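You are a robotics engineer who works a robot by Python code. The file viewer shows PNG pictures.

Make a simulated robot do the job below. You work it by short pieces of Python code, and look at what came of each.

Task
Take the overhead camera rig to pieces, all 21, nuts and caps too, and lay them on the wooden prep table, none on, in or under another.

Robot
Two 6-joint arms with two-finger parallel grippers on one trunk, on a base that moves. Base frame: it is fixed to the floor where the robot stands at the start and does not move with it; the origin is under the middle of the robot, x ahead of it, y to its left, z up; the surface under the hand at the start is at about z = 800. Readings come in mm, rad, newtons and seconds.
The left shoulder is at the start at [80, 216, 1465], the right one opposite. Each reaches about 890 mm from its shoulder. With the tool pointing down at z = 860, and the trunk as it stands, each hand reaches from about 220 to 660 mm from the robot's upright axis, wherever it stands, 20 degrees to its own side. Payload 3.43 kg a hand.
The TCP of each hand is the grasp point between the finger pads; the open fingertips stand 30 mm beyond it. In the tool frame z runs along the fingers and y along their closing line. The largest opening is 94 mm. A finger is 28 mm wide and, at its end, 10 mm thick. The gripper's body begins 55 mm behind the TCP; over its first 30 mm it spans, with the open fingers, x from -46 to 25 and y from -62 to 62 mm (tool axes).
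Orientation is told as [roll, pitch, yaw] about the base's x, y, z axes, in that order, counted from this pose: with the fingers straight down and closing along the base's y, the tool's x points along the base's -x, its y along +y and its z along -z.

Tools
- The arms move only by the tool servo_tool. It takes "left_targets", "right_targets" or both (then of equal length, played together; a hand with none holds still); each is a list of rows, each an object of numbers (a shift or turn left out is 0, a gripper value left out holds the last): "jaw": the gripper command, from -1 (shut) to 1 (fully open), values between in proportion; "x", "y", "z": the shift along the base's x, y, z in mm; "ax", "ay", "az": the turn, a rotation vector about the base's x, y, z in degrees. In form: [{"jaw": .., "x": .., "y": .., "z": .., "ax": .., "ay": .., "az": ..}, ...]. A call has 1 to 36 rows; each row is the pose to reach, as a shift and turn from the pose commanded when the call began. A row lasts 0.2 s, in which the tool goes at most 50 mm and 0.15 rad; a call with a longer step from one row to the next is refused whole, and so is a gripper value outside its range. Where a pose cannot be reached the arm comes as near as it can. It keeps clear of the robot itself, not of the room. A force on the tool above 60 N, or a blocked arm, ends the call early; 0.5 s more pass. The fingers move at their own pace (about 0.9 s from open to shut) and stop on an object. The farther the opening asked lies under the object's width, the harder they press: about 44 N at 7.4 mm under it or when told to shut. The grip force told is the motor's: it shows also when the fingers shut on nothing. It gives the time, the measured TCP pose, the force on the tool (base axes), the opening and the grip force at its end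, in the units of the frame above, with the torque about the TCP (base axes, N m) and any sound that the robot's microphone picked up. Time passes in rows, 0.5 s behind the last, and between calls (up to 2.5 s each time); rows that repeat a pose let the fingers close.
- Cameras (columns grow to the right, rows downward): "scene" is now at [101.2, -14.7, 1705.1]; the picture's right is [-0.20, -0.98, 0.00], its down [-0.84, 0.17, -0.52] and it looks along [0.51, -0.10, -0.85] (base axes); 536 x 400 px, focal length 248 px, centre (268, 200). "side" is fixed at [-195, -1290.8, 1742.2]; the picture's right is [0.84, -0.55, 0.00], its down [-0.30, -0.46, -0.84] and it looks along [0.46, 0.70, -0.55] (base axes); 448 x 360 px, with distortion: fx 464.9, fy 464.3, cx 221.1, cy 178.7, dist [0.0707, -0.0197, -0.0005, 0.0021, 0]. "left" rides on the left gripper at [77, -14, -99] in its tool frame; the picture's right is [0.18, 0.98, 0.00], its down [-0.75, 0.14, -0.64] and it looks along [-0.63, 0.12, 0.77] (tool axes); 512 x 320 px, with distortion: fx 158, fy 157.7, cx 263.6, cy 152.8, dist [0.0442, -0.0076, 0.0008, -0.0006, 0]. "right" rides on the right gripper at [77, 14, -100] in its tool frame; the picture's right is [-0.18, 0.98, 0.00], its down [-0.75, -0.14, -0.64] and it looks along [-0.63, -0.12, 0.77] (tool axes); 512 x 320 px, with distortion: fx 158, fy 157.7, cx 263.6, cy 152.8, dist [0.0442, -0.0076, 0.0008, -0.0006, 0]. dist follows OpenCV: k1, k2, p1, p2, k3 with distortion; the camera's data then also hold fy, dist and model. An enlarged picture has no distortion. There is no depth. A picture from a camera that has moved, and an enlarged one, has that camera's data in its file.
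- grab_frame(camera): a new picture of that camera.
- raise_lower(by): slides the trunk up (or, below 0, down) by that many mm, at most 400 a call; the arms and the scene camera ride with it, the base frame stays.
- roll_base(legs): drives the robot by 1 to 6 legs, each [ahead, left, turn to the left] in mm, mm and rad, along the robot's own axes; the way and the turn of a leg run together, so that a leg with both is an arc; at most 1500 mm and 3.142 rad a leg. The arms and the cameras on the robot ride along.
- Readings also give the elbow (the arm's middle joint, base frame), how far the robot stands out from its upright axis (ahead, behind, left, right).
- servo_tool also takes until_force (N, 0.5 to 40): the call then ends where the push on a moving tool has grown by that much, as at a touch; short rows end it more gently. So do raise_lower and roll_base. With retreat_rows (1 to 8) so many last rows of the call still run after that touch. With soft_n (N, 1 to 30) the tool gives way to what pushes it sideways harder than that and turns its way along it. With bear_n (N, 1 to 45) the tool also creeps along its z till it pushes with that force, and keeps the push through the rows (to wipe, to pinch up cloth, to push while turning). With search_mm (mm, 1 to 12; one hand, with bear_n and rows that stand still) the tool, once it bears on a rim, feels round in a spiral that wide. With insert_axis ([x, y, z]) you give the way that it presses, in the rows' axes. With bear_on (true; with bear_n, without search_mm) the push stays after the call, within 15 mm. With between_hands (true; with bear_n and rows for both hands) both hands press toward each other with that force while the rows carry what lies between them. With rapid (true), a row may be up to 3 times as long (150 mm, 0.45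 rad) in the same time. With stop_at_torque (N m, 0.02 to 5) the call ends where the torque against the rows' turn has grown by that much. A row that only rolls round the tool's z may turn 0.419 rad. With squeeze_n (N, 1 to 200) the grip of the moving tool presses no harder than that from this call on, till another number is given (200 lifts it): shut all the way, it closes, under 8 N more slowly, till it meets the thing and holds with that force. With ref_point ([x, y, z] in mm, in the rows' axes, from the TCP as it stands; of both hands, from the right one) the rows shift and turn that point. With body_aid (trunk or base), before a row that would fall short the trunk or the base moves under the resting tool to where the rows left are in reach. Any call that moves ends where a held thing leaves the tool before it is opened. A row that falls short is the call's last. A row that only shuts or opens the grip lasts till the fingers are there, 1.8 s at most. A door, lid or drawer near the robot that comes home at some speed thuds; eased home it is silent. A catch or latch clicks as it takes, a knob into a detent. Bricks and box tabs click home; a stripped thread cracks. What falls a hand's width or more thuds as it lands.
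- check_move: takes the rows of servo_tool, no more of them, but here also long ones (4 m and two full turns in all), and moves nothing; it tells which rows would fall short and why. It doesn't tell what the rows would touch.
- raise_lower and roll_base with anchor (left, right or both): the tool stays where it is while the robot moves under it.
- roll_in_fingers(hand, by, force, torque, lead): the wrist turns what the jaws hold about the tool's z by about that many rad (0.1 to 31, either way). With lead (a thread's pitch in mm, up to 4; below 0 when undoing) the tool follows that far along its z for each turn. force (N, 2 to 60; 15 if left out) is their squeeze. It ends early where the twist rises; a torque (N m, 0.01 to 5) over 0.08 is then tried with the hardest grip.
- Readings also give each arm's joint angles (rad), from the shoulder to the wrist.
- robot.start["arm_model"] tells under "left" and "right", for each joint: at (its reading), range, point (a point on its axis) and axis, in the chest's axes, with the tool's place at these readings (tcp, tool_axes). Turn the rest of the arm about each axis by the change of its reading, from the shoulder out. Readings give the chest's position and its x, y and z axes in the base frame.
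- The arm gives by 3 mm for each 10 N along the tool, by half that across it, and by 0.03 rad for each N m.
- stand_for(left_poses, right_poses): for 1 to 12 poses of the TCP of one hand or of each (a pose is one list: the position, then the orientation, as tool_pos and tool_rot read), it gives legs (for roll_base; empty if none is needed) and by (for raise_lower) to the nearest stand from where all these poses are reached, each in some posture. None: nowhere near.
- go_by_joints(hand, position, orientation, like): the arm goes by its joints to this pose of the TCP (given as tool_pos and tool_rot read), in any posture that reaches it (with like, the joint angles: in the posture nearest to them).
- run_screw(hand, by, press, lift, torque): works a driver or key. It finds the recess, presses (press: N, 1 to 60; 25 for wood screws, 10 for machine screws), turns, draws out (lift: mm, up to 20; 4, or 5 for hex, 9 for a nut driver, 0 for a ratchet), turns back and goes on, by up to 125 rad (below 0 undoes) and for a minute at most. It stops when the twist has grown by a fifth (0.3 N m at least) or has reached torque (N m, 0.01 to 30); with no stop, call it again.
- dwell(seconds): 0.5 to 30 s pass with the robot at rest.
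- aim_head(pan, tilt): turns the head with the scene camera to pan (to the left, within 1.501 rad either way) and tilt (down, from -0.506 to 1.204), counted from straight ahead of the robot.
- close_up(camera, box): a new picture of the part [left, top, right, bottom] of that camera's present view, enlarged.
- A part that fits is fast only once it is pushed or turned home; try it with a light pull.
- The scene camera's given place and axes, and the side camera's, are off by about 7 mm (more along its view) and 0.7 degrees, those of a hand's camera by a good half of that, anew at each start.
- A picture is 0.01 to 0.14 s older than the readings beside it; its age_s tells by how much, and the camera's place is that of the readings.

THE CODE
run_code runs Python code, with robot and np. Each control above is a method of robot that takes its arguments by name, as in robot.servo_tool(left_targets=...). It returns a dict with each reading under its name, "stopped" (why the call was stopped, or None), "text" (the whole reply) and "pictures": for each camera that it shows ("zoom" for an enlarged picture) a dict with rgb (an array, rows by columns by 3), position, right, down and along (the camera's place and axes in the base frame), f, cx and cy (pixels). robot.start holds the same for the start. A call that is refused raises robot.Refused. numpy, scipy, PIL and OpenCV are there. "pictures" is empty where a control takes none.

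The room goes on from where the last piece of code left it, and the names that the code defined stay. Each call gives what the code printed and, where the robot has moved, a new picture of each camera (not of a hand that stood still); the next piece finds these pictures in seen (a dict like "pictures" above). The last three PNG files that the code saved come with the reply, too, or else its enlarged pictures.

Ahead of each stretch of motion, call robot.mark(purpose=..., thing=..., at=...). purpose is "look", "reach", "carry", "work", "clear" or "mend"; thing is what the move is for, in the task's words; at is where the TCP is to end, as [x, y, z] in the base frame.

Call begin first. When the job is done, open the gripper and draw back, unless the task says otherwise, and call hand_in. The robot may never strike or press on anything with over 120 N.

Request:
begin()

```text
The code runs in /workdir/runs/start0.
t: 0.0
left_tool_pos: [524.7, -30.1, 999.6]
left_tool_rot: [0.0, 0.0, 0.0]
left_wrist_force: [0.3, -0.2, -0.7]
left_wrist_torque: [0.04, -0.02, 0.01]
left_gripper_width: 94.0
left_grip_force: 0.1
left_joint angles: [-0.504, 0.454, 0.0, 1.388, 0.0, -1.841, 0.506]
left_elbow: [248.5, 125.0, 1156.7]
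right_tool_pos: [361.8, -360.1, 999.0]
right_tool_rot: [-0.002, -0.004, 0.001]
right_wrist_force: [-0.4, 0.3, 0.2]
right_wrist_torque: [0.01, 0.01, -0.01]
right_gripper_width: 93.9
right_grip_force: 0.2
right_joint angles: [0.471, -0.066, 0.0, 2.079, 0.0, -2.011, -0.471]
right_elbow: [93.0, -221.5, 1100.2]
trunk travel left (down, up): [-796.0, 44.0]
robot x, y, heading: [-1.8, -0.4, 0.002]
stands out: [577.0, 332.0, 311.0, 422.0]
chest position: [0.4, 0.2, 1465.3]
chest axes: [[1.0, 0.0, -0.0002], [0.0, 1.0, 0.0001], [0.0002, -0.0001, 1.0]]
head pan, tilt: [-0.202, 1.025]
at 0 s; pictures: scene, right, left, side
```

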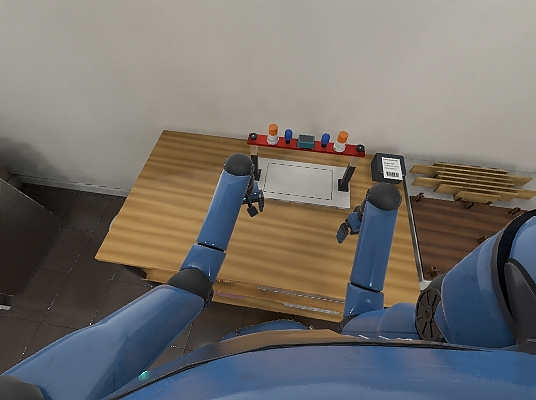

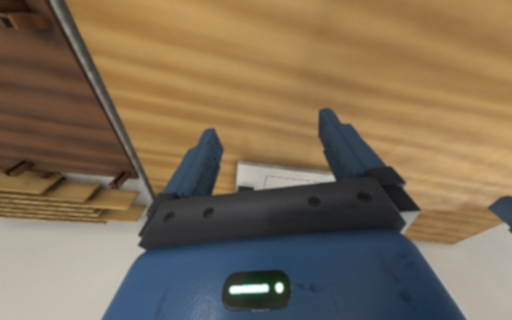

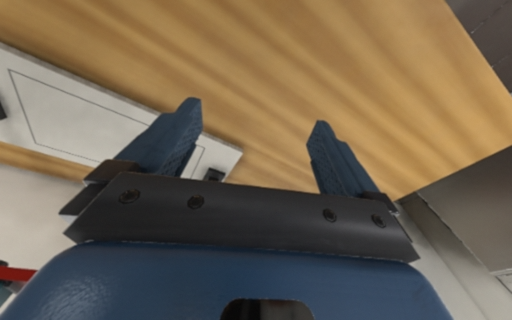

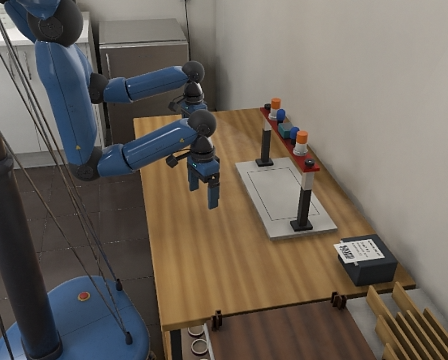

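```python
from PIL import Image
import pprint
print(robot.start.keys())
pprint.pprint(robot.start['arm_model'])
r1=robot.close_up(camera='scene',box=[235,105,385,217])
r2=robot.close_up(camera='side',box=[225,85,375,245])
for r in (r1,r2):
    p=r['pictures']['zoom']; print({k:(v if k!='rgb' else v.shape) for k,v in p.items()})
print(r1['text'])
Image.fromarray(r1['pictures']['zoom']['rgb']).save('a.png')
Image.fromarray(r2['pictures']['zoom']['rgb']).save('b.png')
```

```text
dict_keys(['stopped', 'text', 't', 'left_tool_pos', 'left_tool_rot', 'left_wrist_force', 'left_wrist_torque', 'left_gripper_width', 'left_grip_force', 'left_joint angles', 'left_elbow', 'right_tool_pos', 'right_tool_rot', 'right_wrist_force', 'right_wrist_torque', 'right_gripper_width', 'right_grip_force', 'right_joint angles', 'right_elbow', 'trunk travel left (down, up)', 'robot x, y, heading', 'stands out', 'chest position', 'chest axes', 'head pan, tilt', 'pictures', 'arm_model'])
{'left': {'at': [-0.50527, 0.45431, 0.0, 1.38771, -0.00017, -1.84185, 0.50562],
          'axis': [[-0.0002, 0.0001, 1.0],
                   [-0.484, -0.8751, 0.0],
                   [0.0, 0.0, 0.0],
                   [-0.484, -0.8751, 0.0],
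                   [-0.843, 0.4663, -0.2681],
                   [-0.484, -0.8751, -0.0003],
                   [-0.0004, -0.0001, 1.0]],
          'point': [[79.7, 215.8, 102.1],
                    [79.7, 215.7, 0.2],
                    [121.5, 192.6, -97.5],
                    [248.1, 122.6, -309.2],
                    [342.4, 70.4, -317.6],
                    [524.5, -30.3, -259.7],
                    [524.5, -30.2, -329.7]],
          'range': [[-1.8675, 1.8675],
                    [-1.15192, 2.16421],
                    [0.0, 0.0],
                    [0.03491, 2.56563],
                    [-2.86234, 2.86234],
                    [-2.00713, 2.00713],
                    [-3.00197, 3.00197]],
          'slides': [False, False, False, False, False, False, False],
          'tcp': [524.5, -30.2, -464.7],
          'tool_axes': [[-1.0, -0.0005, -0.0004],
                        [-0.0005, 1.0, 0.0001],
                        [0.0004, 0.0001, -1.0]]},
 'right': {'at': [0.47194, -0.06545, 0.0, 2.07939, 0.0, -2.00992, -0.47194],
           'axis': [[0.0002, -0.0001, -1.0],
                    [-0.4546, -0.8907, 0.0],
                    [0.0, 0.0, 0.0],
                    [-0.4546, -0.8907, 0.0],
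                    [0.8046, -0.4107, 0.4289],
                    [-0.4546, -0.8907, 0.0],
                    [0.0037, -0.0019, -1.0]],
           'point': [[79.7, -215.5, 102.1],
                     [79.7, -215.5, 0.2],
                     [73.4, -212.3, -108.3],
                     [91.6, -221.6, -363.8],
                     [187.5, -270.5, -353.7],
                     [361.2, -359.2, -261.1],
                     [361.5, -359.3, -331.1]],
           'range': [[-1.8675, 1.8675],
                     [-1.15192, 2.16421],
                     [0.0, 0.0],
                     [0.03491, 2.56563],
                     [-2.86234, 2.86234],
                     [-2.00713, 2.00713],
                     [-3.00197, 3.00197]],
           'slides': [False, False, False, False, False, False, False],
           'tcp': [361.9, -359.6, -466.1],
           'tool_axes': [[-1.0, 0.0001, -0.0037],
                         [0.0001, 1.0, -0.0019],
                         [0.0037, -0.0019, -1.0]]}}
{'position': array([ 101.2,  -14.7, 1705.1]), 'right': array([-0.2005, -0.9797,  0.    ]), 'down': array([-0.8374,  0.1714, -0.5191]), 'along': array([ 0.5085, -0.104 , -0.8547]), 'f': 884.7, 'cx': 118.0, 'cy': 339.3, 'age_s': 0.046, 'rgb': (400, 536, 3)}
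{'position': array([ -195. , -1290.8,  1742.2]), 'right': array([ 0.8378, -0.546 ,  0.    ]), 'down': array([-0.2996, -0.4598, -0.836 ]), 'along': array([ 0.4564,  0.7004, -0.5488]), 'f': 1042.6, 'cx': 48.6, 'cy': 209.7, 'age_s': 0.025, 'rgb': (358, 448, 3)}
3.57 times; it has an f, cx and cy of its own
at 0 s; pictures: a.png, b.png
```

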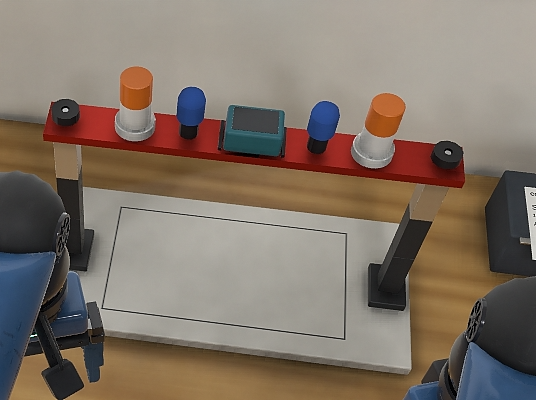

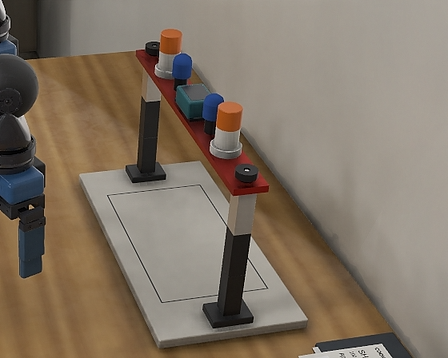

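```python
import cv2
def zoom(cam,box):
    r=robot.close_up(camera=cam,box=list(box)); return r['pictures']['zoom']
def sheet(ims,name,cols=2,scale=1):
    ims=[i['rgb'] if isinstance(i,dict) else i for i in ims]
    h=max(i.shape[0] for i in ims); w=max(i.shape[1] for i in ims)
    rows=(len(ims)+cols-1)//cols
    S=np.zeros((rows*h,cols*w,3),np.uint8)
    for k,i in enumerate(ims):
        S[(k//cols)*h:(k//cols)*h+i.shape[0],(k%cols)*w:(k%cols)*w+i.shape[1]]=i
    if scale!=1: S=cv2.resize(S,None,fx=scale,fy=scale,interpolation=cv2.INTER_CUBIC)
    Image.fromarray(S).save(name)
Z={}
Z['s1']=zoom('scene',[242,117,302,162])
Z['s2']=zoom('scene',[280,120,340,165])
Z['s3']=zoom('scene',[315,125,375,170])
Z['s4']=zoom('scene',[315,155,375,200])
sheet([Z['s1'],Z['s2'],Z['s3'],Z['s4']],'a.png',scale=1.5)
Z['d1']=zoom('side',[250,92,312,142])
Z['d2']=zoom('side',[270,125,332,175])
Z['d3']=zoom('side',[265,170,345,234])
Z['d4']=zoom('side',[230,112,302,170])
sheet([Z['d1'],Z['d2'],Z['d3'],Z['d4']],'b.png',scale=1.7)
Z['s5']=zoom('scene',[362,145,422,190])
Z['d5']=zoom('side',[325,225,405,289])
sheet([Z['s5'],Z['d5']],'c.png',scale=1.5)
```

```text
at 0 s; pictures: a.png, b.png, c.png
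```

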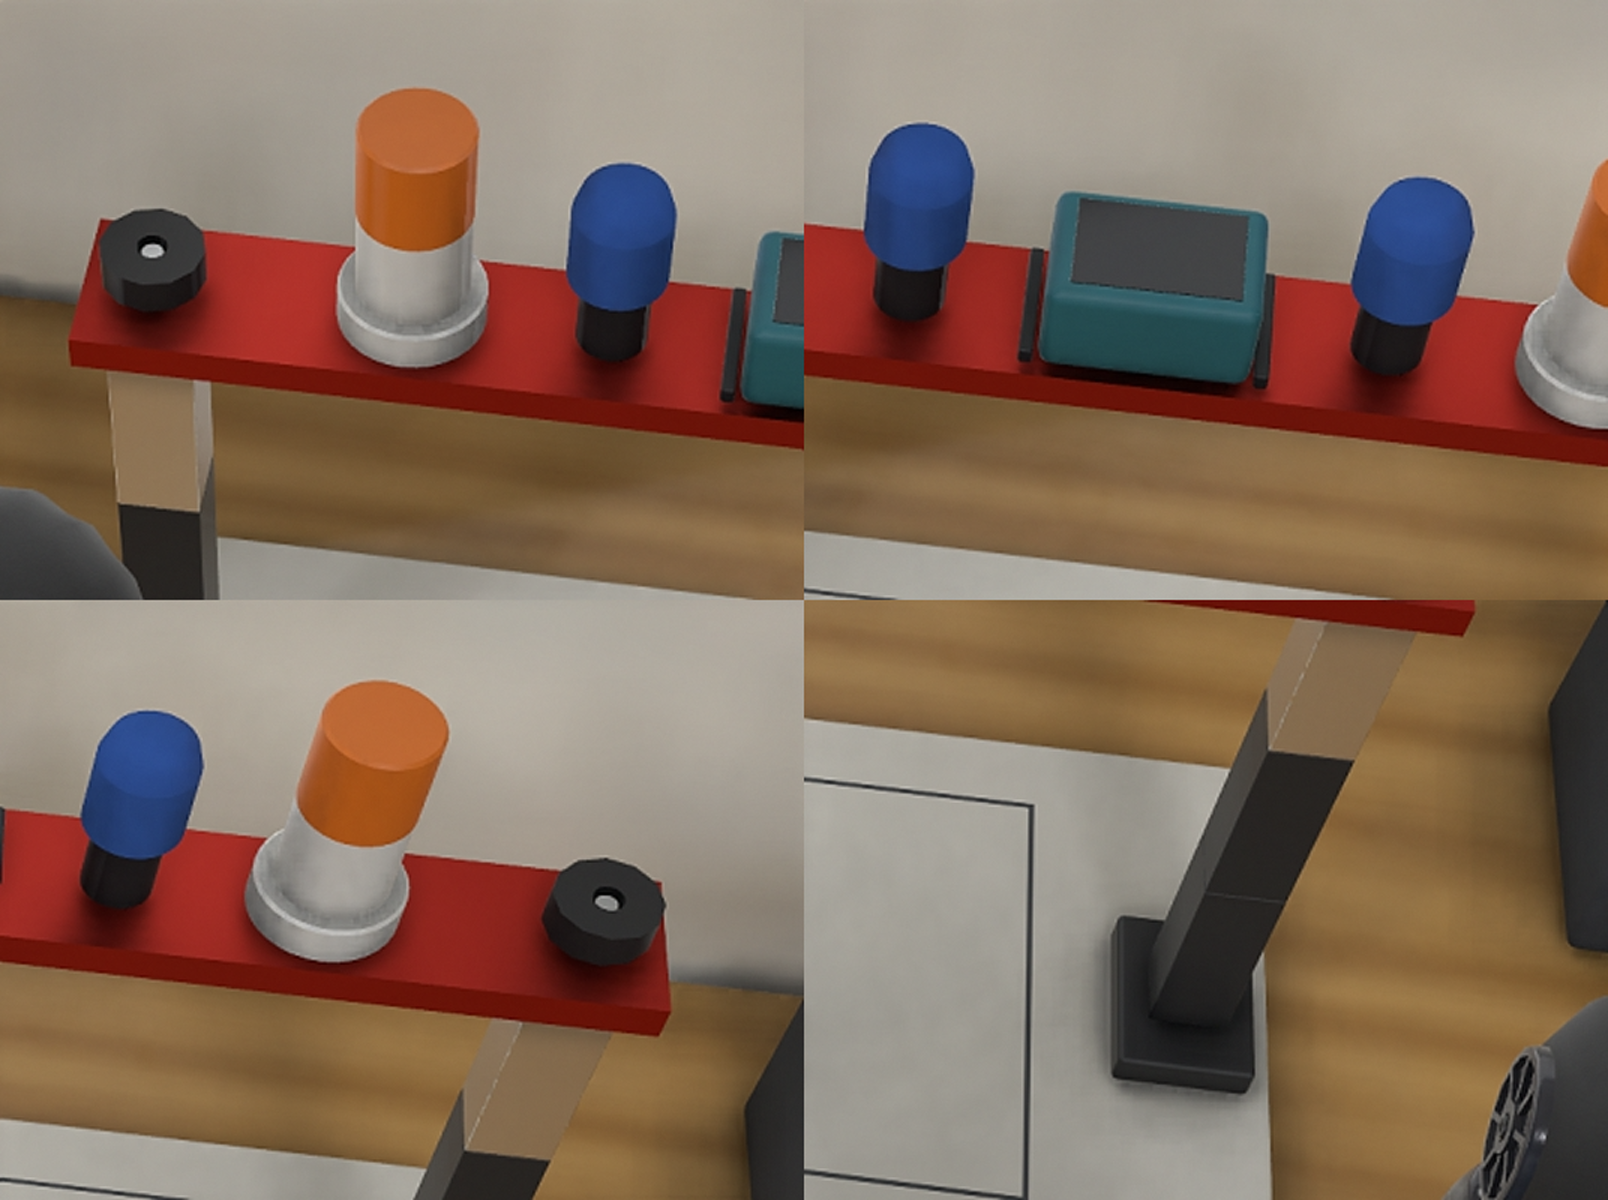

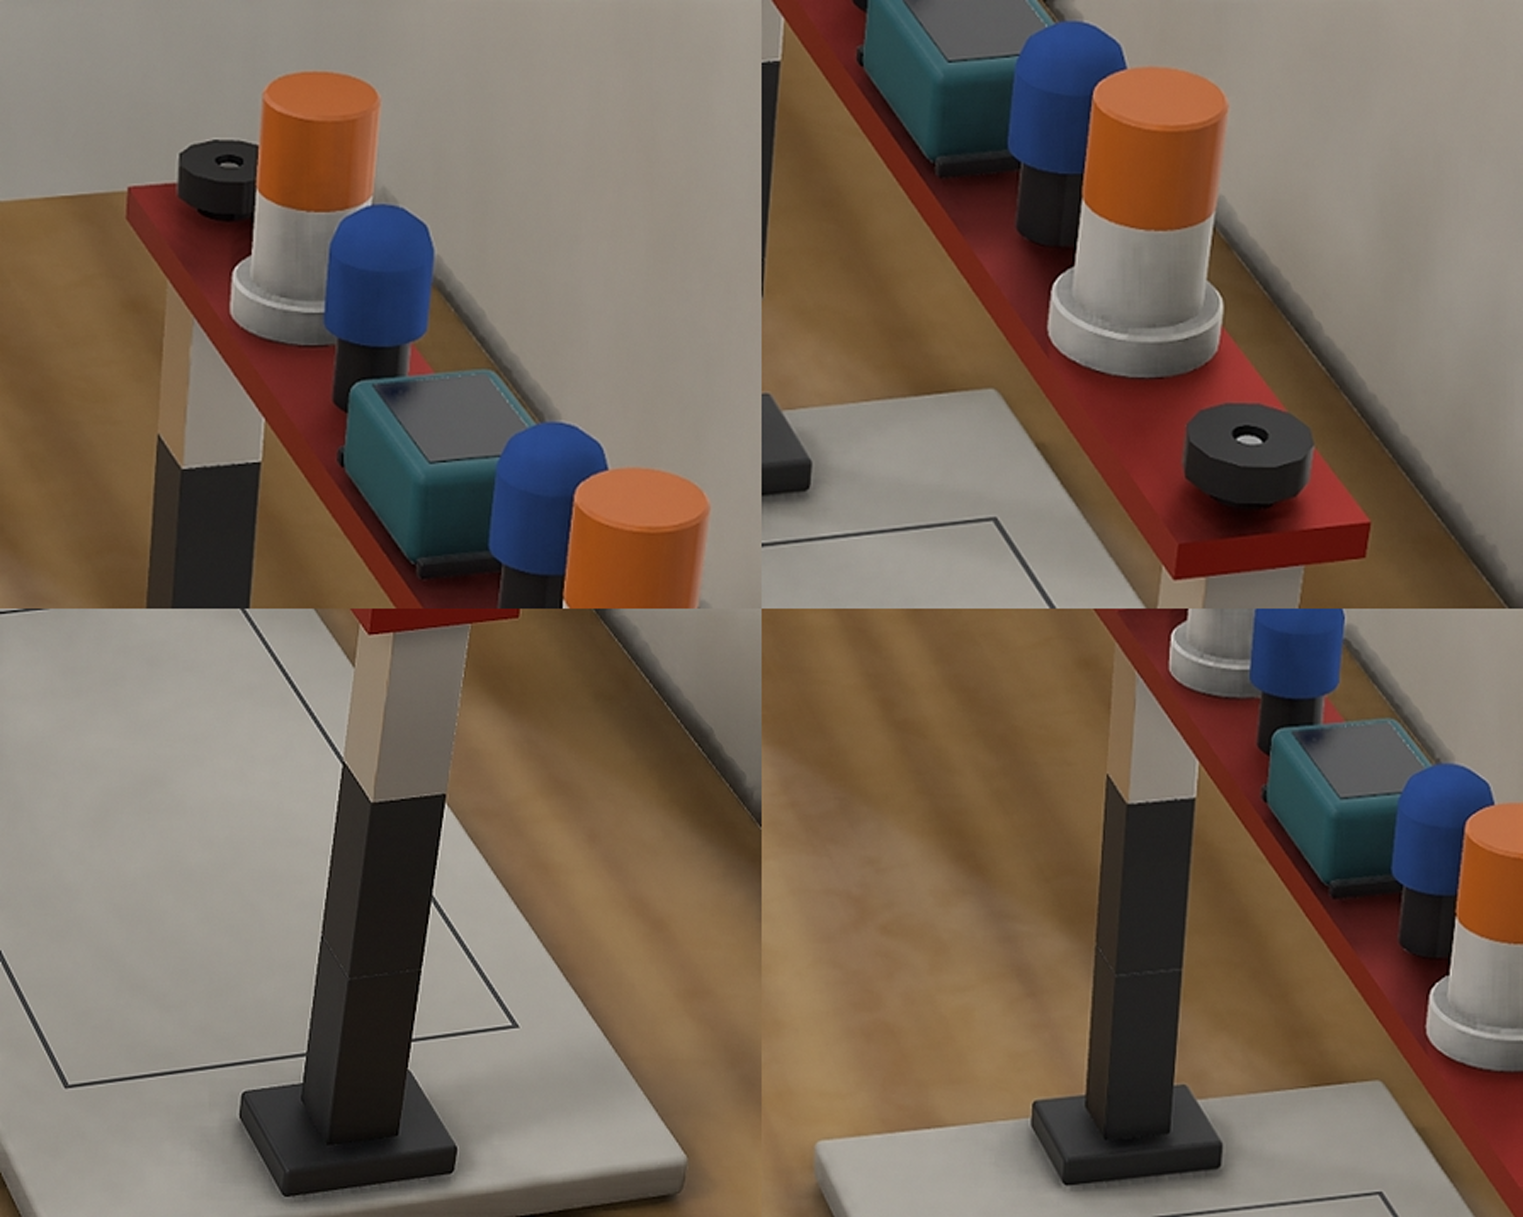

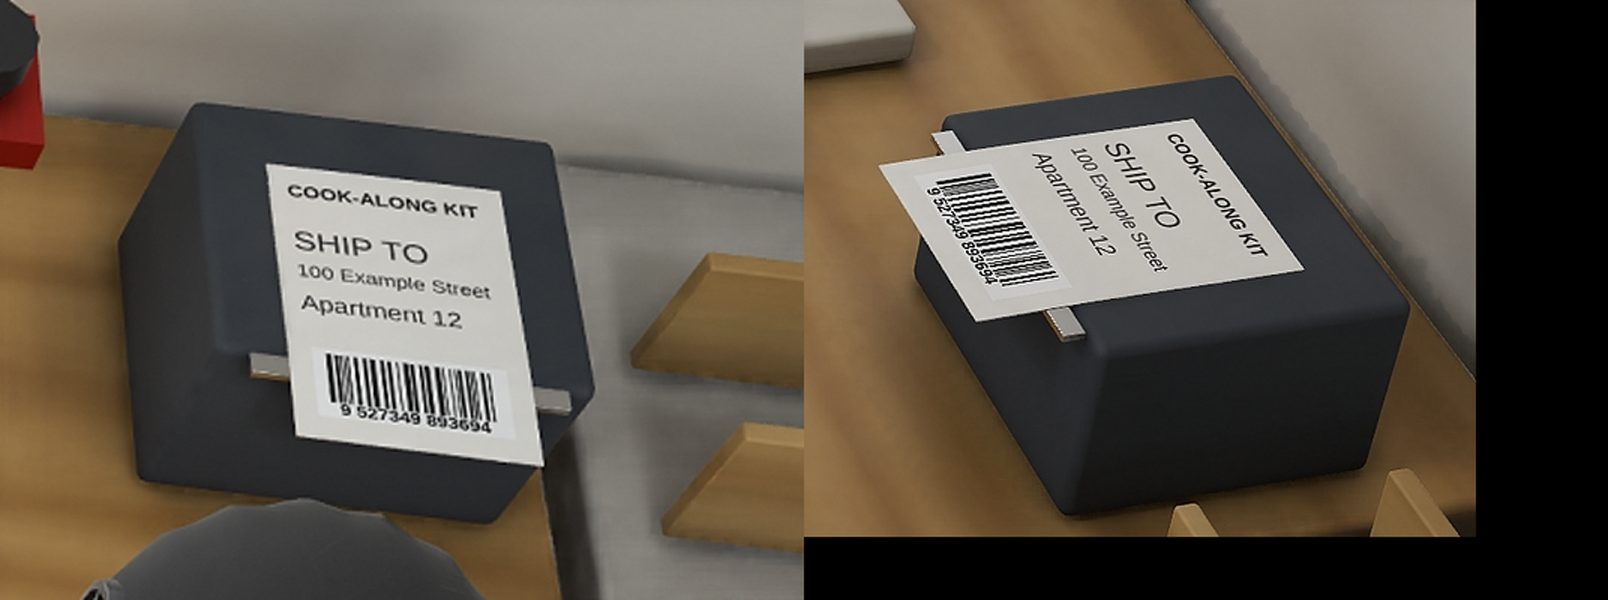

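```python
def ray(p,u,v):
    if 'dist' in p and p['dist'] is not None:
        K=np.array([[p['f'],0,p['cx']],[0,p.get('fy',p['f']),p['cy']],[0,0,1.]])
        x,y=cv2.undistortPoints(np.array([[[u,v]]],float),K,np.array(p['dist'],float))[0,0]
    else:
        x=(u-p['cx'])/p['f']; y=(v-p['cy'])/p['f']
    d=x*np.array(p['right'])+y*np.array(p['down'])+np.array(p['along'])
    return np.array(p['position'],float),d/np.linalg.norm(d)
def proj(p,X):
    X=np.array(X,float)-p['position']
    c=np.array([X@p['right'],X@p['down'],X@p['along']])
    if 'dist' in p and p['dist'] is not None:
        K=np.array([[p['f'],0,p['cx']],[0,p.get('fy',p['f']),p['cy']],[0,0,1.]])
        return cv2.projectPoints(c.reshape(1,1,3),np.zeros(3),np.zeros(3),K,np.array(p['dist'],float))[0][0,0]
    return np.array([p['cx']+p['f']*c[0]/c[2],p['cy']+p['f']*c[1]/c[2]])
def tri(*obs):
    A=np.zeros((3,3));b=np.zeros(3);R=[ray(*o) for o in obs]
    for o,d in R:
        M=np.eye(3)-np.outer(d,d);A+=M;b+=M@o
    X=np.linalg.solve(A,b)
    return X.round(1),[round(float(np.linalg.norm(np.cross(X-o,d))),1) for o,d in R]
def onz(p,u,v,z):
    o,d=ray(p,u,v); return (o+d*(z-o[2])/d[2]).round(1)
np.set_printoptions(suppress=True,precision=3,linewidth=150)
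def S(u,v):
    u/=1.5;v/=1.5;k=int(u//536)+2*int(v//400); return (Z['s%d'%(k+1)],u%536,v%400)
def D(u,v):
    u/=1.7;v/=1.7;k=int(u//448)+2*int(v//358); return (Z['d%d'%(k+1)],u%448,v%358)
print({k:z['rgb'].shape for k,z in Z.items()})
P={'nutL':(S(152,245),D(229,160)),'nutR':(S(609,897),D(1250,434)),
'capL':(S(417,130),D(321,95)),'capR':(S(385,724),D(1160,97)),
'beamFL_top':(S(70,341),D(127,188)),'beamFR_top':(S(670,1012),D(1177,544)),'beamFR_bot':(S(659,1036),D(1174,579)),'beamBR_top':(S(661,883),D(1369,520)),
'postR_j2_FR':(S(1353,761),D(371,802)),'postR_j1_FR':(S(1286,902),D(349,978)),'postR_j0_FR':(S(1233,1024),D(329,1143)),
'postR_j2_FL':(S(1269,751),D(343,765)),
'postL_j2_FR':(S(199,511),D(182,467)),
'footR_FR_top':(S(1252,1076),D(283,1173)),'footR_FL_top':(S(1113,1062),D(241,1096)),
'scr_FR':(S(1243,301),D(431,461)),'scr_FL':(S(1072,282),D(375,385)),'scr_BL':(S(1080,198),D(487,374)),
}
for k,o in P.items(): print(k,*tri(*o))
sc=robot.start['pictures']['scene']; sd=robot.start['pictures']['side']
for uv in [(163,130),(95,258),(403,156),(422,300)]: print(uv,onz(sc,*uv,800))
for uv in [(134,119),(161,326),(416,284)]: print(uv,onz(sd,*uv,800))
```

```text
{'s1': (400, 536, 3), 's2': (400, 536, 3), 's3': (400, 536, 3), 's4': (400, 536, 3), 'd1': (358, 448, 3), 'd2': (358, 448, 3), 'd3': (358, 448, 3), 'd4': (358, 448, 3), 's5': (400, 536, 3), 'd5': (358, 448, 3)}
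nutL [ 781.2  -98.1 1047.4] [3.1, 3.1]
nutR [ 646.2 -464.6 1046.3] [2.6, 2.6]
capL [ 756. -167. 1099.] [3.3, 3.3]
capR [ 671.5 -396.3 1098.5] [3.0, 3.0]
beamFL_top [ 764.8  -71.3 1032.3] [3.1, 3.1]
beamFR_top [ 616.3 -474.7 1031.2] [2.6, 2.6]
beamFR_bot [ 616.3 -475.  1021.5] [2.7, 2.7]
beamBR_top [ 661.3 -491.4 1030.9] [3.0, 3.0]
postR_j2_FR [ 629.7 -471.   952.4] [2.5, 2.5]
postR_j1_FR [ 629.3 -471.   884. ] [2.4, 2.4]
postR_j0_FR [ 628.2 -472.3  817.9] [1.9, 1.9]
postR_j2_FL [ 638.4 -448.9  951.1] [1.9, 1.9]
postL_j2_FR [ 764.7 -104.7  954.4] [3.0, 3.0]
footR_FR_top [ 609.2 -472.5  814.3] [1.4, 1.4]
footR_FL_top [ 625.4 -431.7  811.8] [1.9, 1.9]
scr_FR [ 690.6 -297.8 1060.5] [3.3, 3.3]
scr_FL [ 706.8 -255.1 1060.1] [3.3, 3.3]
scr_BL [ 736.8 -265.7 1059.7] [3.1, 3.1]
(163, 130) [1162.4  321.3  800. ]
(95, 258) [520.7 560.5 800. ]
(403, 156) [ 751.7 -808.1  800. ]
(422, 300) [ 140.1 -562.3  800. ]
(134, 119) [526.5 546.9 800. ]
(161, 326) [  99.9 -564.9  800. ]
(416, 284) [ 746.3 -813.4  800. ]
at 0 s; pictures: none, as the robot has not moved
```

```python
a=zoom('scene',[150,240,390,400]); b=zoom('side',[0,200,224,360]); 
sheet([a,b],'a.png',scale=1.6)
c=zoom('left',[0,240,100,310]); d=zoom('left',[150,120,270,200]); e=zoom('right',[210,130,350,220]); f=zoom('left',[0,30,200,180])
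sheet([c,d,e,f],'b.png',scale=1.5)
g=zoom('side',[220,140,350,244]); h=zoom('scene',[240,140,360,230])
sheet([g,h],'c.png',scale=1.6)
Z['g']=g;Z['h']=h;Z['a']=a;Z['b']=b
```

```text
at 0 s; pictures: a.png, b.png, c.png
```

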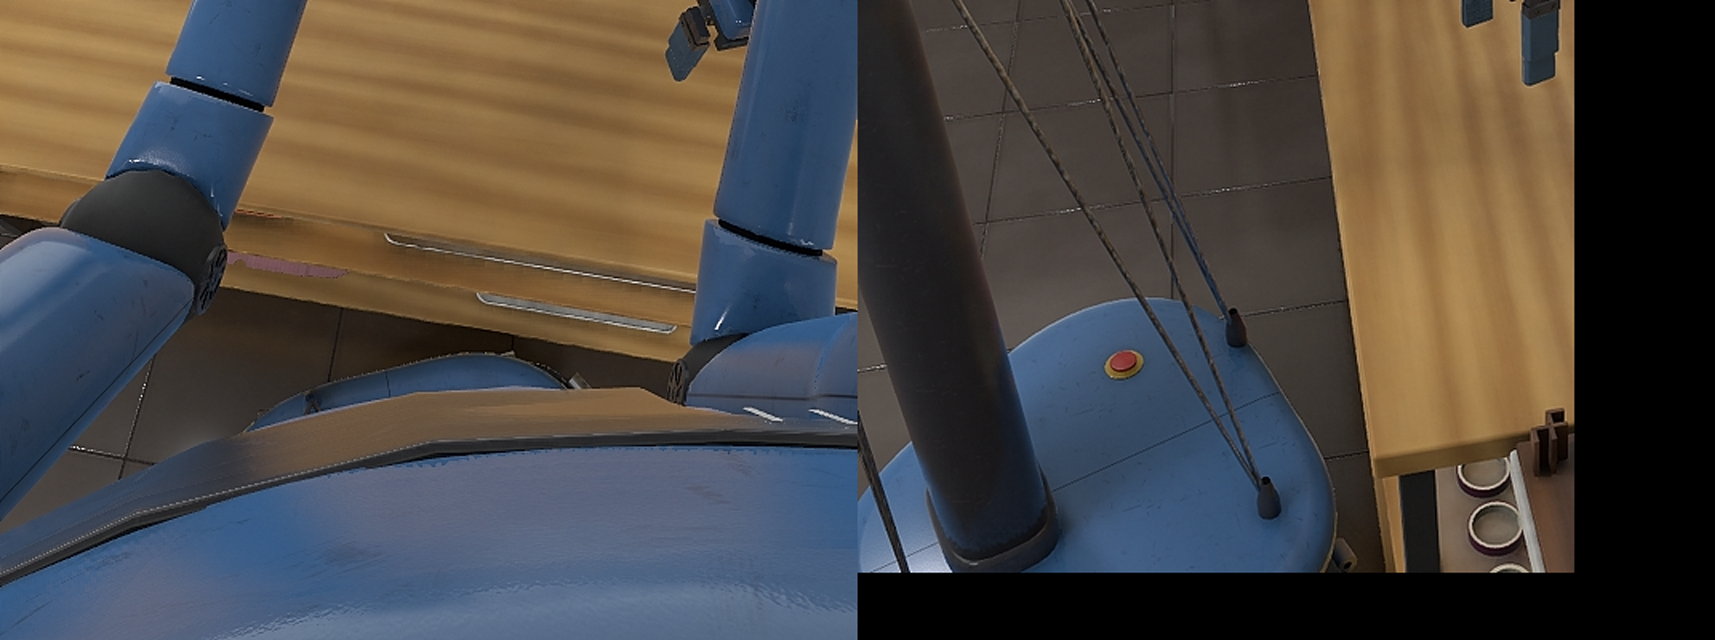

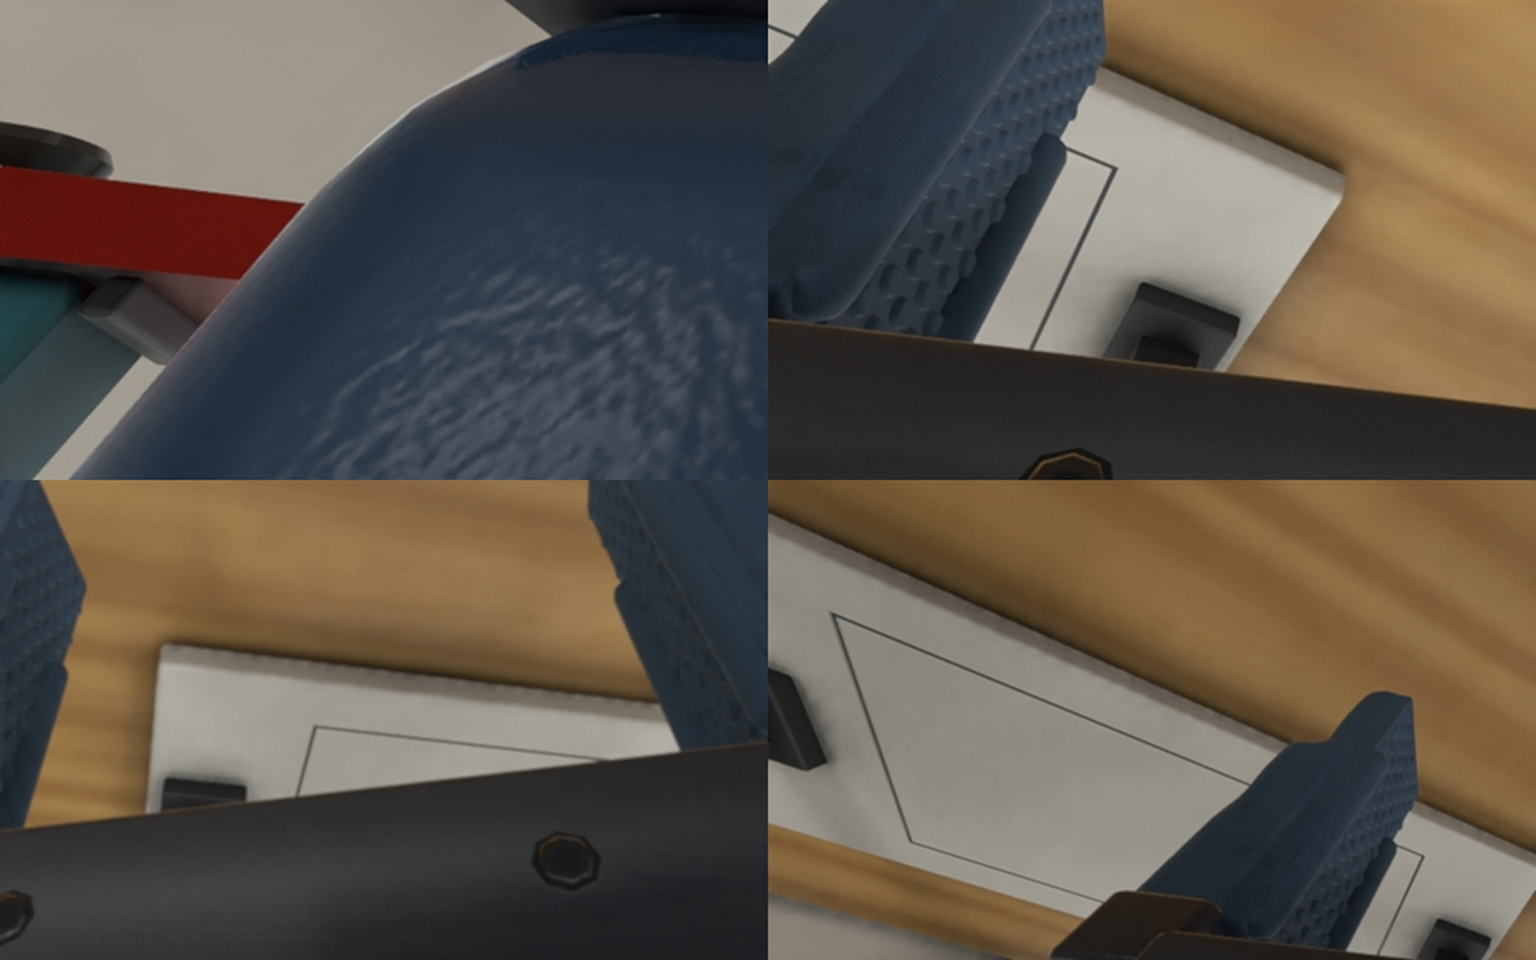

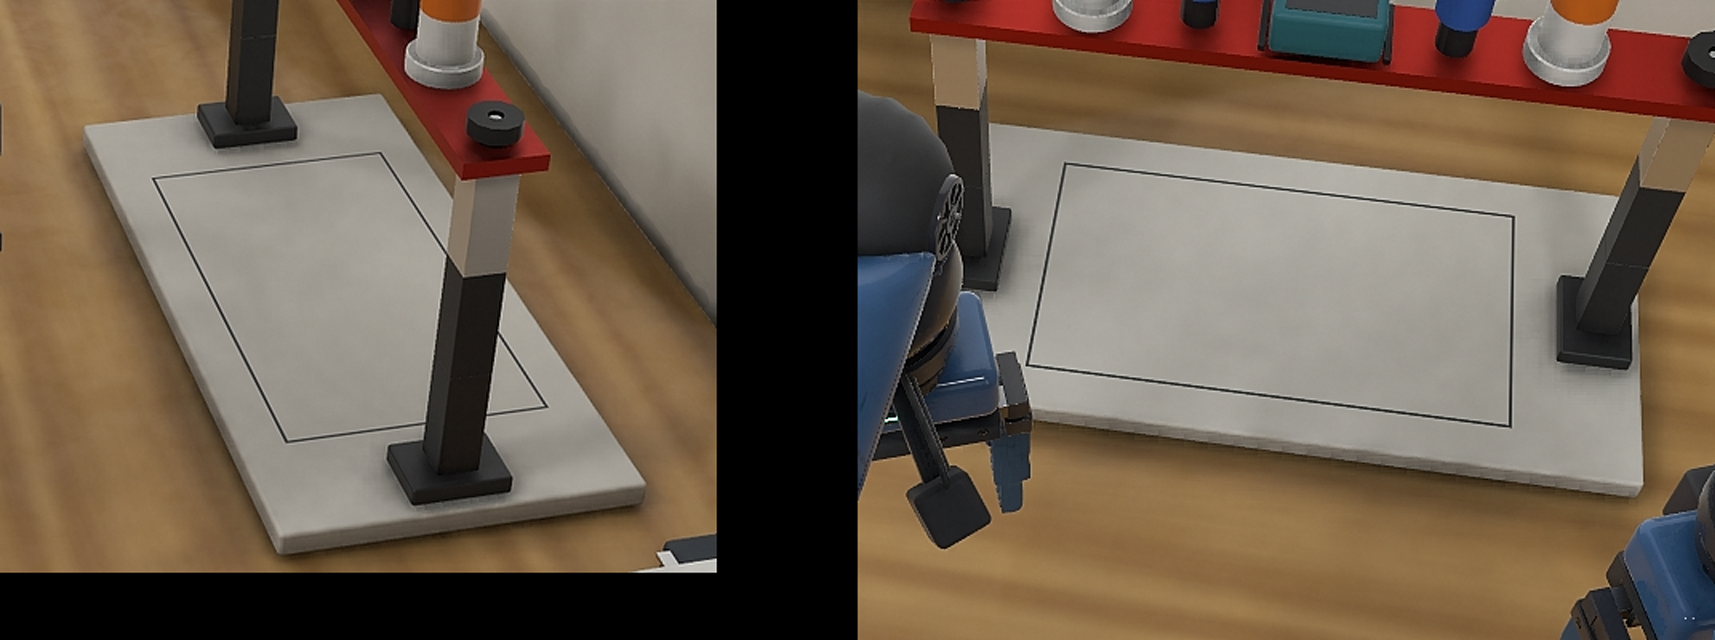

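```python
from scipy.spatial.transform import Rotation as Rot
from scipy.optimize import least_squares
TH=np.radians(-20.2)
U=np.array([np.cos(TH),np.sin(TH),0]);V=np.array([-np.sin(TH),np.cos(TH),0]);EZ=np.array([0,0,1.])
def uv(X): X=np.array(X,float); return np.array([X@U,X@V,X[2]]).round(1)
def W(u,v,z): return u*U+v*V+z*EZ
B=lambda u,v:(Z['b'],u/1.6-536,v/1.6)
for z in (200,250,280,300,350):
    print(z,onz(*B(1237,342),z),onz(*B(1268,512),z),[onz(*B(*q),z)[:2] for q in [(1150,297),(1200,310),(1285,400),(1335,500),(1330,560)]])
A=lambda u,v:(Z['a'],u/1.6,v/1.6)
for z in (0,100,300,500,600,700,790):
    print(z,'low edge',uv(onz(*A(300,300),z)),uv(onz(*A(670,360),z)),'handle',uv(onz(*A(390,240),z)),uv(onz(*A(480,300),z)),uv(onz(*A(672,332),z)),'base',onz(*A(480,355),z))
G=lambda u,v:(Z['g'],u/1.6,v/1.6); H=lambda u,v:(Z['h'],u/1.6-536,v/1.6)
P.update({'lineFL':(H(1028,364),G(153,179)),'lineBL':(H(1066,163),G(380,153)),'lineBR':(H(1514,216),G(547,406)),'lineFR':(H(1511,426),G(287,442)),'plateFR':(H(1641,486),G(280,540))})
for k,o in P.items(): X,e=tri(*o); print(k,uv(X),e)
Z['lf']=f;Z['ld']=d;Z['re']=e;Z['lc']=c
for nm,o in {'lineFR':(f,833/1.5-512,614/1.5-320),'lineBR':(f,911/1.5-512,842/1.5-320),'lineFL':(d,1115/1.5-512,168/1.5)}.items():
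    X,e_=tri(*P[nm],o);print(nm,uv(X),e_)
X,e_=tri(*P['lineFR'],(e,315/1.5,727/1.5-320));print(uv(X),e_)
X,e_=tri((f,833/1.5-512,614/1.5-320),(e,315/1.5,727/1.5-320));print(uv(X),e_)
```

```text
200 [224.8 177.8 200. ] [ 147.2 -103.1  200. ] [array([155. , 325.5]), array([204.9, 262.7]), array([237.5,  47.4]), array([ 223.3, -131.7]), array([ 181.1, -205.6])]
250 [211.2 130.2 250. ] [ 136.1 -141.6  250. ] [array([143.6, 273.1]), array([192. , 212.3]), array([223.5,   4. ]), array([ 209.8, -169.3]), array([ 168.9, -240.8])]
280 [203.  101.6 280. ] [ 129.5 -164.7  280. ] [array([136.8, 241.7]), array([184.2, 182.1]), array([215., -22.]), array([ 201.6, -191.9]), array([ 161.6, -261.9])]
300 [197.6  82.5 300. ] [ 125.  -180.1  300. ] [array([132.3, 220.7]), array([179., 162.]), array([209.4, -39.4]), array([ 196.2, -206.9]), array([ 156.7, -276. ])]
350 [184.   34.9 350. ] [ 113.9 -218.6  350. ] [array([120.9, 168.3]), array([166. , 111.6]), array([195.4, -82.8]), array([ 182.6, -244.5]), array([ 144.5, -311.2])]
0 low edge [313.9 274.3   0. ] [ 315.5 -382.2    0. ] handle [440.2 132.1   0. ] [362.4 -44.8   0. ] [ 361.  -385.4    0. ] base [ 237.9 -146.3    0. ]
100 low edge [301.4 259.4 100. ] [ 302.8 -358.6  100. ] handle [420.2 125.6 100. ] [347.  -40.9 100. ] [ 345.7 -361.6  100. ] base [ 229.9 -138.6  100. ]
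300 low edge [276.3 229.7 300. ] [ 277.6 -311.2  300. ] handle [380.3 112.6 300. ] [316.2 -33.2 300. ] [ 315.1 -313.9  300. ] base [ 213.8 -123.2  300. ]
500 low edge [251.2 200.  500. ] [ 252.3 -263.9  500. ] handle [340.5  99.6 500. ] [285.5 -25.5 500. ] [ 284.4 -266.2  500. ] base [ 197.8 -107.7  500. ]
600 low edge [238.6 185.2 600. ] [ 239.7 -240.3  600. ] handle [320.5  93.1 600. ] [270.1 -21.6 600. ] [ 269.1 -242.4  600. ] base [ 189.8 -100.   600. ]
700 low edge [226.1 170.3 700. ] [ 227.1 -216.6  700. ] handle [300.5  86.6 700. ] [254.7 -17.7 700. ] [ 253.9 -218.5  700. ] base [181.8 -92.3 700. ]
790 low edge [214.8 157.  790. ] [ 215.7 -195.3  790. ] handle [282.6  80.7 790. ] [240.8 -14.2 790. ] [ 240.1 -197.   790. ] base [174.6 -85.3 790. ]
nutL [ 767.   177.7 1047.4] [3.1, 3.1]
nutR [ 766.9 -212.9 1046.3] [2.6, 2.6]
capL [ 767.2  104.3 1099. ] [3.3, 3.3]
capR [ 767.  -140.1 1098.5] [3.0, 3.0]
beamFL_top [ 742.4  197.2 1032.3] [3.1, 3.1]
beamFR_top [ 742.3 -232.7 1031.2] [2.6, 2.6]
beamFR_bot [ 742.4 -233.  1021.5] [2.7, 2.7]
beamBR_top [ 790.3 -232.8 1030.9] [3.0, 3.0]
postR_j2_FR [ 753.6 -224.6  952.4] [2.5, 2.5]
postR_j1_FR [ 753.2 -224.7  884. ] [2.4, 2.4]
postR_j0_FR [ 752.6 -226.3  817.9] [1.9, 1.9]
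postR_j2_FL [ 754.1 -200.9  951.1] [1.9, 1.9]
postL_j2_FR [753.8 165.8 954.4] [3.0, 3.0]
footR_FR_top [ 734.9 -233.1  814.3] [1.4, 1.4]
footR_FL_top [ 736.  -189.2  811.8] [1.9, 1.9]
scr_FR [ 751.   -41.  1060.5] [3.3, 3.3]
scr_FL [ 751.4    4.6 1060.1] [3.3, 3.3]
scr_BL [ 783.2    5.1 1059.7] [3.1, 3.1]
lineFL [683.6 128.9 806.2] [2.1, 2.1]
lineBL [846.6 129.8 803.2] [2.6, 2.6]
lineBR [ 846.5 -163.4  803.1] [2.5, 2.5]
lineFR [ 683.5 -163.9  805.5] [2.0, 2.0]
plateFR [ 655.2 -241.2  801.1] [1.1, 1.1]
lineFR [ 679.4 -171.5  820.5] [11.8, 5.9, 11.2]
lineBR [ 839.1 -171.7  819.6] [13.0, 6.4, 11.7]
lineFL [681.6 118.3 818.4] [11.5, 3.3, 11.1]
Traceback (most recent call last):
  File "code5", line 19, in <module>
    X,e_=tri(*P['lineFR'],(e,315/1.5,727/1.5-320));print(uv(X),e_)
         ~~~^^^^^^^^^^^^^^^^^^^^^^^^^^^^^^^^^^^^^^
  File "code3", line 17, in tri
    A=np.zeros((3,3));b=np.zeros(3);R=[ray(*o) for o in obs]
                                       ~~~^^^^
  File "code3", line 6, in ray
    x=(u-p['cx'])/p['f']; y=(v-p['cy'])/p['f']
         ~^^^^^^
TypeError: list indices must be integers or slices, not str
at 0 s; pictures: none, as the robot has not moved
```

```python
AM=robot.start['arm_model']
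R0=np.diag([-1.,1,-1])
def fk(h,q):
    m=AM[h]; R=np.eye(3); t=np.zeros(3); pts=[]
    for i in range(7):
        p=np.array(m['point'][i]); pts.append(R@p+t)
        a=np.array(m['axis'][i])
        if not a.any(): continue
        Ri=Rot.from_rotvec(a/np.linalg.norm(a)*(q[i]-m['at'][i])).as_matrix()
        t=t+R@(p-Ri@p); R=R@Ri
    return R@np.array(m['tcp'])+t, R@np.array(m['tool_axes']).T, pts
def ik(h,p,R,q0=None):
    m=AM[h]; idx=[0,1,3,4,5,6]; q0=np.array(m['at'] if q0 is None else q0,float)
    lo=np.array([m['range'][i][0] for i in idx]);hi=np.array([m['range'][i][1] for i in idx])
    def res(x):
        q=np.zeros(7);q[idx]=x;pp,RR,_=fk(h,q)
        return np.r_[pp-p,200*Rot.from_matrix(RR@R.T).as_rotvec()]
    s=least_squares(res,np.clip(q0[idx],lo+1e-4,hi-1e-4),bounds=(lo,hi))
    q=np.zeros(7);q[idx]=s.x
    return q,np.linalg.norm(s.fun)
def Rloc(tilt=0,yaw=0,spin=0):
    # tilt forward (deg) , heading yaw about vertical, spin about the tool's own axis (ccw seen from above)
    return Rot.from_euler('z',yaw,degrees=True).as_matrix()@Rot.from_euler('y',-tilt,degrees=True).as_matrix()@Rot.from_euler('z',spin,degrees=True).as_matrix()@R0
for cz in (1385,1350):
  print('chest',cz)
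  for nm,p,tl in [('cap',(762,102,1105),0),('capup',(762,102,1150),0),('capup',(762,102,1150),20),('back',(680,150,1130),20),('back',(600,150,1030),20),('foam',(762,48,1090),0),('cam',(762,-20,1075),0),('cam',(762,-20,1075),20),('nut',(762,175,1070),0),('low',(762,175,890),0),('low',(762,175,890),20),('tab',(400,100,830),0),('tab',(400,100,830),20),('tab',(580,450,830),0),('tab',(600,0,830),0)]:
    q,er=ik('left',np.array(p)-[42,-20,cz],Rloc(tl)); print(nm,p,tl,q,round(er,1))
```

```text
chest 1385
cap (762, 102, 1105) 0 [-0.145  1.064  0.     0.838  0.    -1.902  0.145] 0.0
capup (762, 102, 1150) 0 [-0.145  1.117  0.     0.873  0.    -1.99   0.145] 0.0
capup (762, 102, 1150) 20 [-0.163  0.875  0.     1.341 -0.058 -1.871  0.136] 0.0
back (680, 150, 1130) 20 [-0.094  0.626  0.     1.755 -0.036 -2.007  0.072] 6.6
back (600, 150, 1030) 20 [-0.112  0.298  0.     1.96  -0.04  -1.911  0.091] 0.0
foam (762, 48, 1090) 0 [-0.227  1.102  0.     0.712  0.    -1.814  0.227] 0.0
cam (762, -20, 1075) 0 [-0.325  1.292  0.     0.265  0.    -1.557  0.325] 0.0
cam (762, -20, 1075) 20 [-0.362  0.875  0.     1.086 -0.121 -1.632  0.334] 0.0
nut (762, 175, 1070) 0 [-0.032  1.003  0.     0.852  0.    -1.855  0.032] 0.0
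low (762, 175, 890) 0 [-0.032  1.037  0.     0.218 -0.    -1.208  0.032] 14.2
low (762, 175, 890) 20 [-0.036  0.668  0.     0.891 -0.013 -1.21   0.039] 0.0
tab (400, 100, 830) 0 [-0.331 -0.171  0.     1.899  0.    -1.728  0.331] 0.0
tab (400, 100, 830) 20 [-0.431 -0.353  0.     2.009 -0.147 -1.34   0.442] 0.0
tab (580, 450, 830) 0 [ 0.507  0.508  0.     1.017 -0.    -1.525 -0.507] 0.0
tab (600, 0, 830) 0 [-0.389  0.481  0.     1.062  0.    -1.542  0.388] 0.0
chest 1350
cap (762, 102, 1105) 0 [-0.145  1.104  0.     0.868  0.    -1.972  0.145] 0.0
capup (762, 102, 1150) 0 [-0.145  1.2    0.     0.803  0.    -2.007  0.145] 7.4
capup (762, 102, 1150) 20 [-0.163  0.931  0.     1.349 -0.059 -1.936  0.132] 0.0
back (680, 150, 1130) 20 [-0.094  0.657  0.     1.787 -0.039 -2.007  0.069] 22.6
back (600, 150, 1030) 20 [-0.112  0.353  0.     2.006 -0.042 -2.007  0.087] 1.0
foam (762, 48, 1090) 0 [-0.227  1.134  0.     0.757  0.    -1.89   0.227] 0.0
cam (762, -20, 1075) 0 [-0.325  1.255  0.     0.453  0.    -1.708  0.325] 0.0
cam (762, -20, 1075) 20 [-0.362  0.913  0.     1.125 -0.122 -1.708  0.325] 0.0
nut (762, 175, 1070) 0 [-0.032  1.035  0.     0.898  0.    -1.933  0.032] 0.0
low (762, 175, 890) 0 [-0.032  1.088  0.     0.218 -0.    -1.292  0.032] 4.1
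low (762, 175, 890) 20 [-0.036  0.658  0.     1.019 -0.013 -1.327  0.037] 0.0
tab (400, 100, 830) 0 [-0.331 -0.161  0.     2.     0.    -1.839  0.331] 0.0
tab (400, 100, 830) 20 [-0.431 -0.35   0.     2.117 -0.144 -1.449  0.426] 0.0
tab (580, 450, 830) 0 [ 0.506  0.495  0.     1.149 -0.    -1.644 -0.507] 0.0
tab (600, 0, 830) 0 [-0.389  0.47   0.     1.189  0.    -1.659  0.388] 0.0
at 0 s; pictures: none, as the robot has not moved
```

```python
robot.mark(purpose='reach',thing='overhead camera rig',at=W(567,-50,1000).tolist())
r=robot.roll_base(legs=[[38,-27,float(TH)]])
print(r['text']); last=r
```

```text
t: 1.7
left_tool_pos: [513.2, -243.6, 999.9]
left_tool_rot: [0.0, 0.0, -0.356]
left_wrist_force: [0.1, -0.5, 0.0]
left_wrist_torque: [-0.03, 0.01, -0.01]
left_gripper_width: 94.0
left_grip_force: 0.1
left_joint angles: [-0.504, 0.454, 0.0, 1.388, 0.0, -1.841, 0.506]
left_elbow: [309.1, -5.1, 1155.4]
right_tool_pos: [246.6, -495.6, 998.3]
right_tool_rot: [-0.003, -0.003, -0.355]
right_wrist_force: [1.8, 0.0, 0.7]
right_wrist_torque: [0.01, 0.02, -0.01]
right_gripper_width: 93.9
right_grip_force: 0.0
right_joint angles: [0.471, -0.066, 0.0, 2.079, 0.0, -2.011, -0.471]
right_elbow: [40.3, -272.0, 1099.5]
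trunk travel left (down, up): [-796.0, 44.0]
robot x, y, heading: [35.2, -33.6, -0.356]
stands out: [576.0, 390.0, 373.0, 421.0]
chest position: [32.6, -32.8, 1464.8]
chest axes: [[0.9371, -0.349, 0.0001], [0.349, 0.9371, -0.001], [0.0003, 0.001, 1.0]]
head pan, tilt: [-0.202, 1.025]
at 2 s; pictures: scene, right, left, side
```

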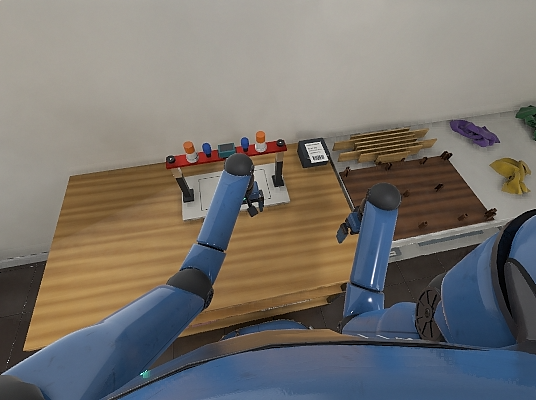

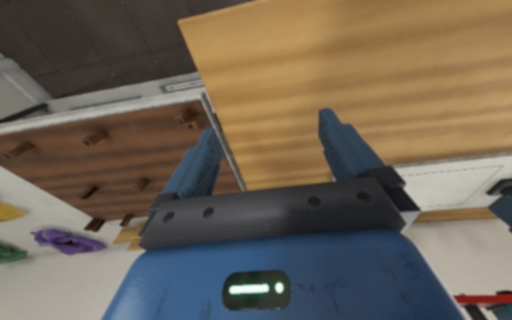

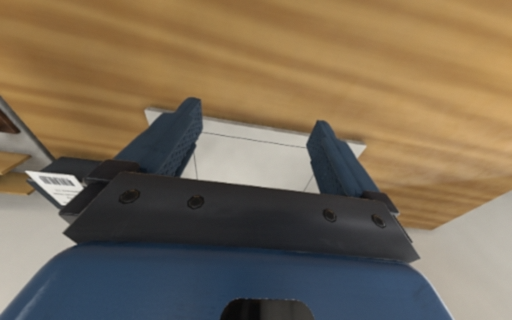

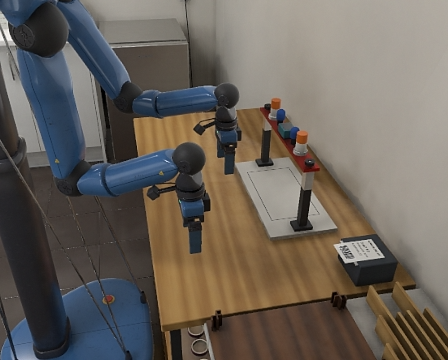

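```python
Z['r1']=zoom('right',[445,278,512,320])
print(Z['r1']['rgb'].shape)
sheet([Z['r1']['rgb'][::-1,::-1]],'a.png',cols=1,scale=2.5)
Z['r2']=zoom('right',[385,145,512,225]);Z['l1']=zoom('left',[135,95,255,170]);Z['l2']=zoom('left',[270,110,390,185]);Z['l3']=zoom('left',[15,145,115,208])
sheet([Z['r2'],Z['l1'],Z['l2'],Z['l3']],'b.png',scale=1.5)
for k in ('left','right','scene'):
    print(k,{a:b for a,b in seen[k].items() if a!='rgb'})
```

```text
(320, 512, 3)
left {'position': array([ 435.9, -230.6, 1097.9]), 'right': array([0.171, 0.985, 0.   ]), 'down': array([ 0.755, -0.131,  0.643]), 'along': array([ 0.633, -0.11 , -0.766]), 'f': 158.0, 'cx': 263.6, 'cy': 152.8, 'fy': 157.7, 'dist': array([ 0.044, -0.008,  0.001, -0.001,  0.   ]), 'model': 'radial', 'age_s': 0.029}
right {'position': array([ 179.5, -454. , 1097.5]), 'right': array([ 0.515,  0.857, -0.002]), 'down': array([ 0.655, -0.393,  0.645]), 'along': array([ 0.552, -0.334, -0.764]), 'f': 158.0, 'cx': 263.6, 'cy': 152.8, 'fy': 157.7, 'dist': array([ 0.044, -0.008,  0.001, -0.001,  0.   ]), 'model': 'radial', 'age_s': 0.056}
scene {'position': array([ 122.5,  -80. , 1705.1]), 'right': array([-0.53 , -0.848,  0.001]), 'down': array([-0.725,  0.452, -0.52 ]), 'along': array([ 0.44 , -0.276, -0.854]), 'f': 247.7, 'cx': 268.0, 'cy': 200.0, 'age_s': 0.046}
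at 2 s; pictures: a.png, b.png
```

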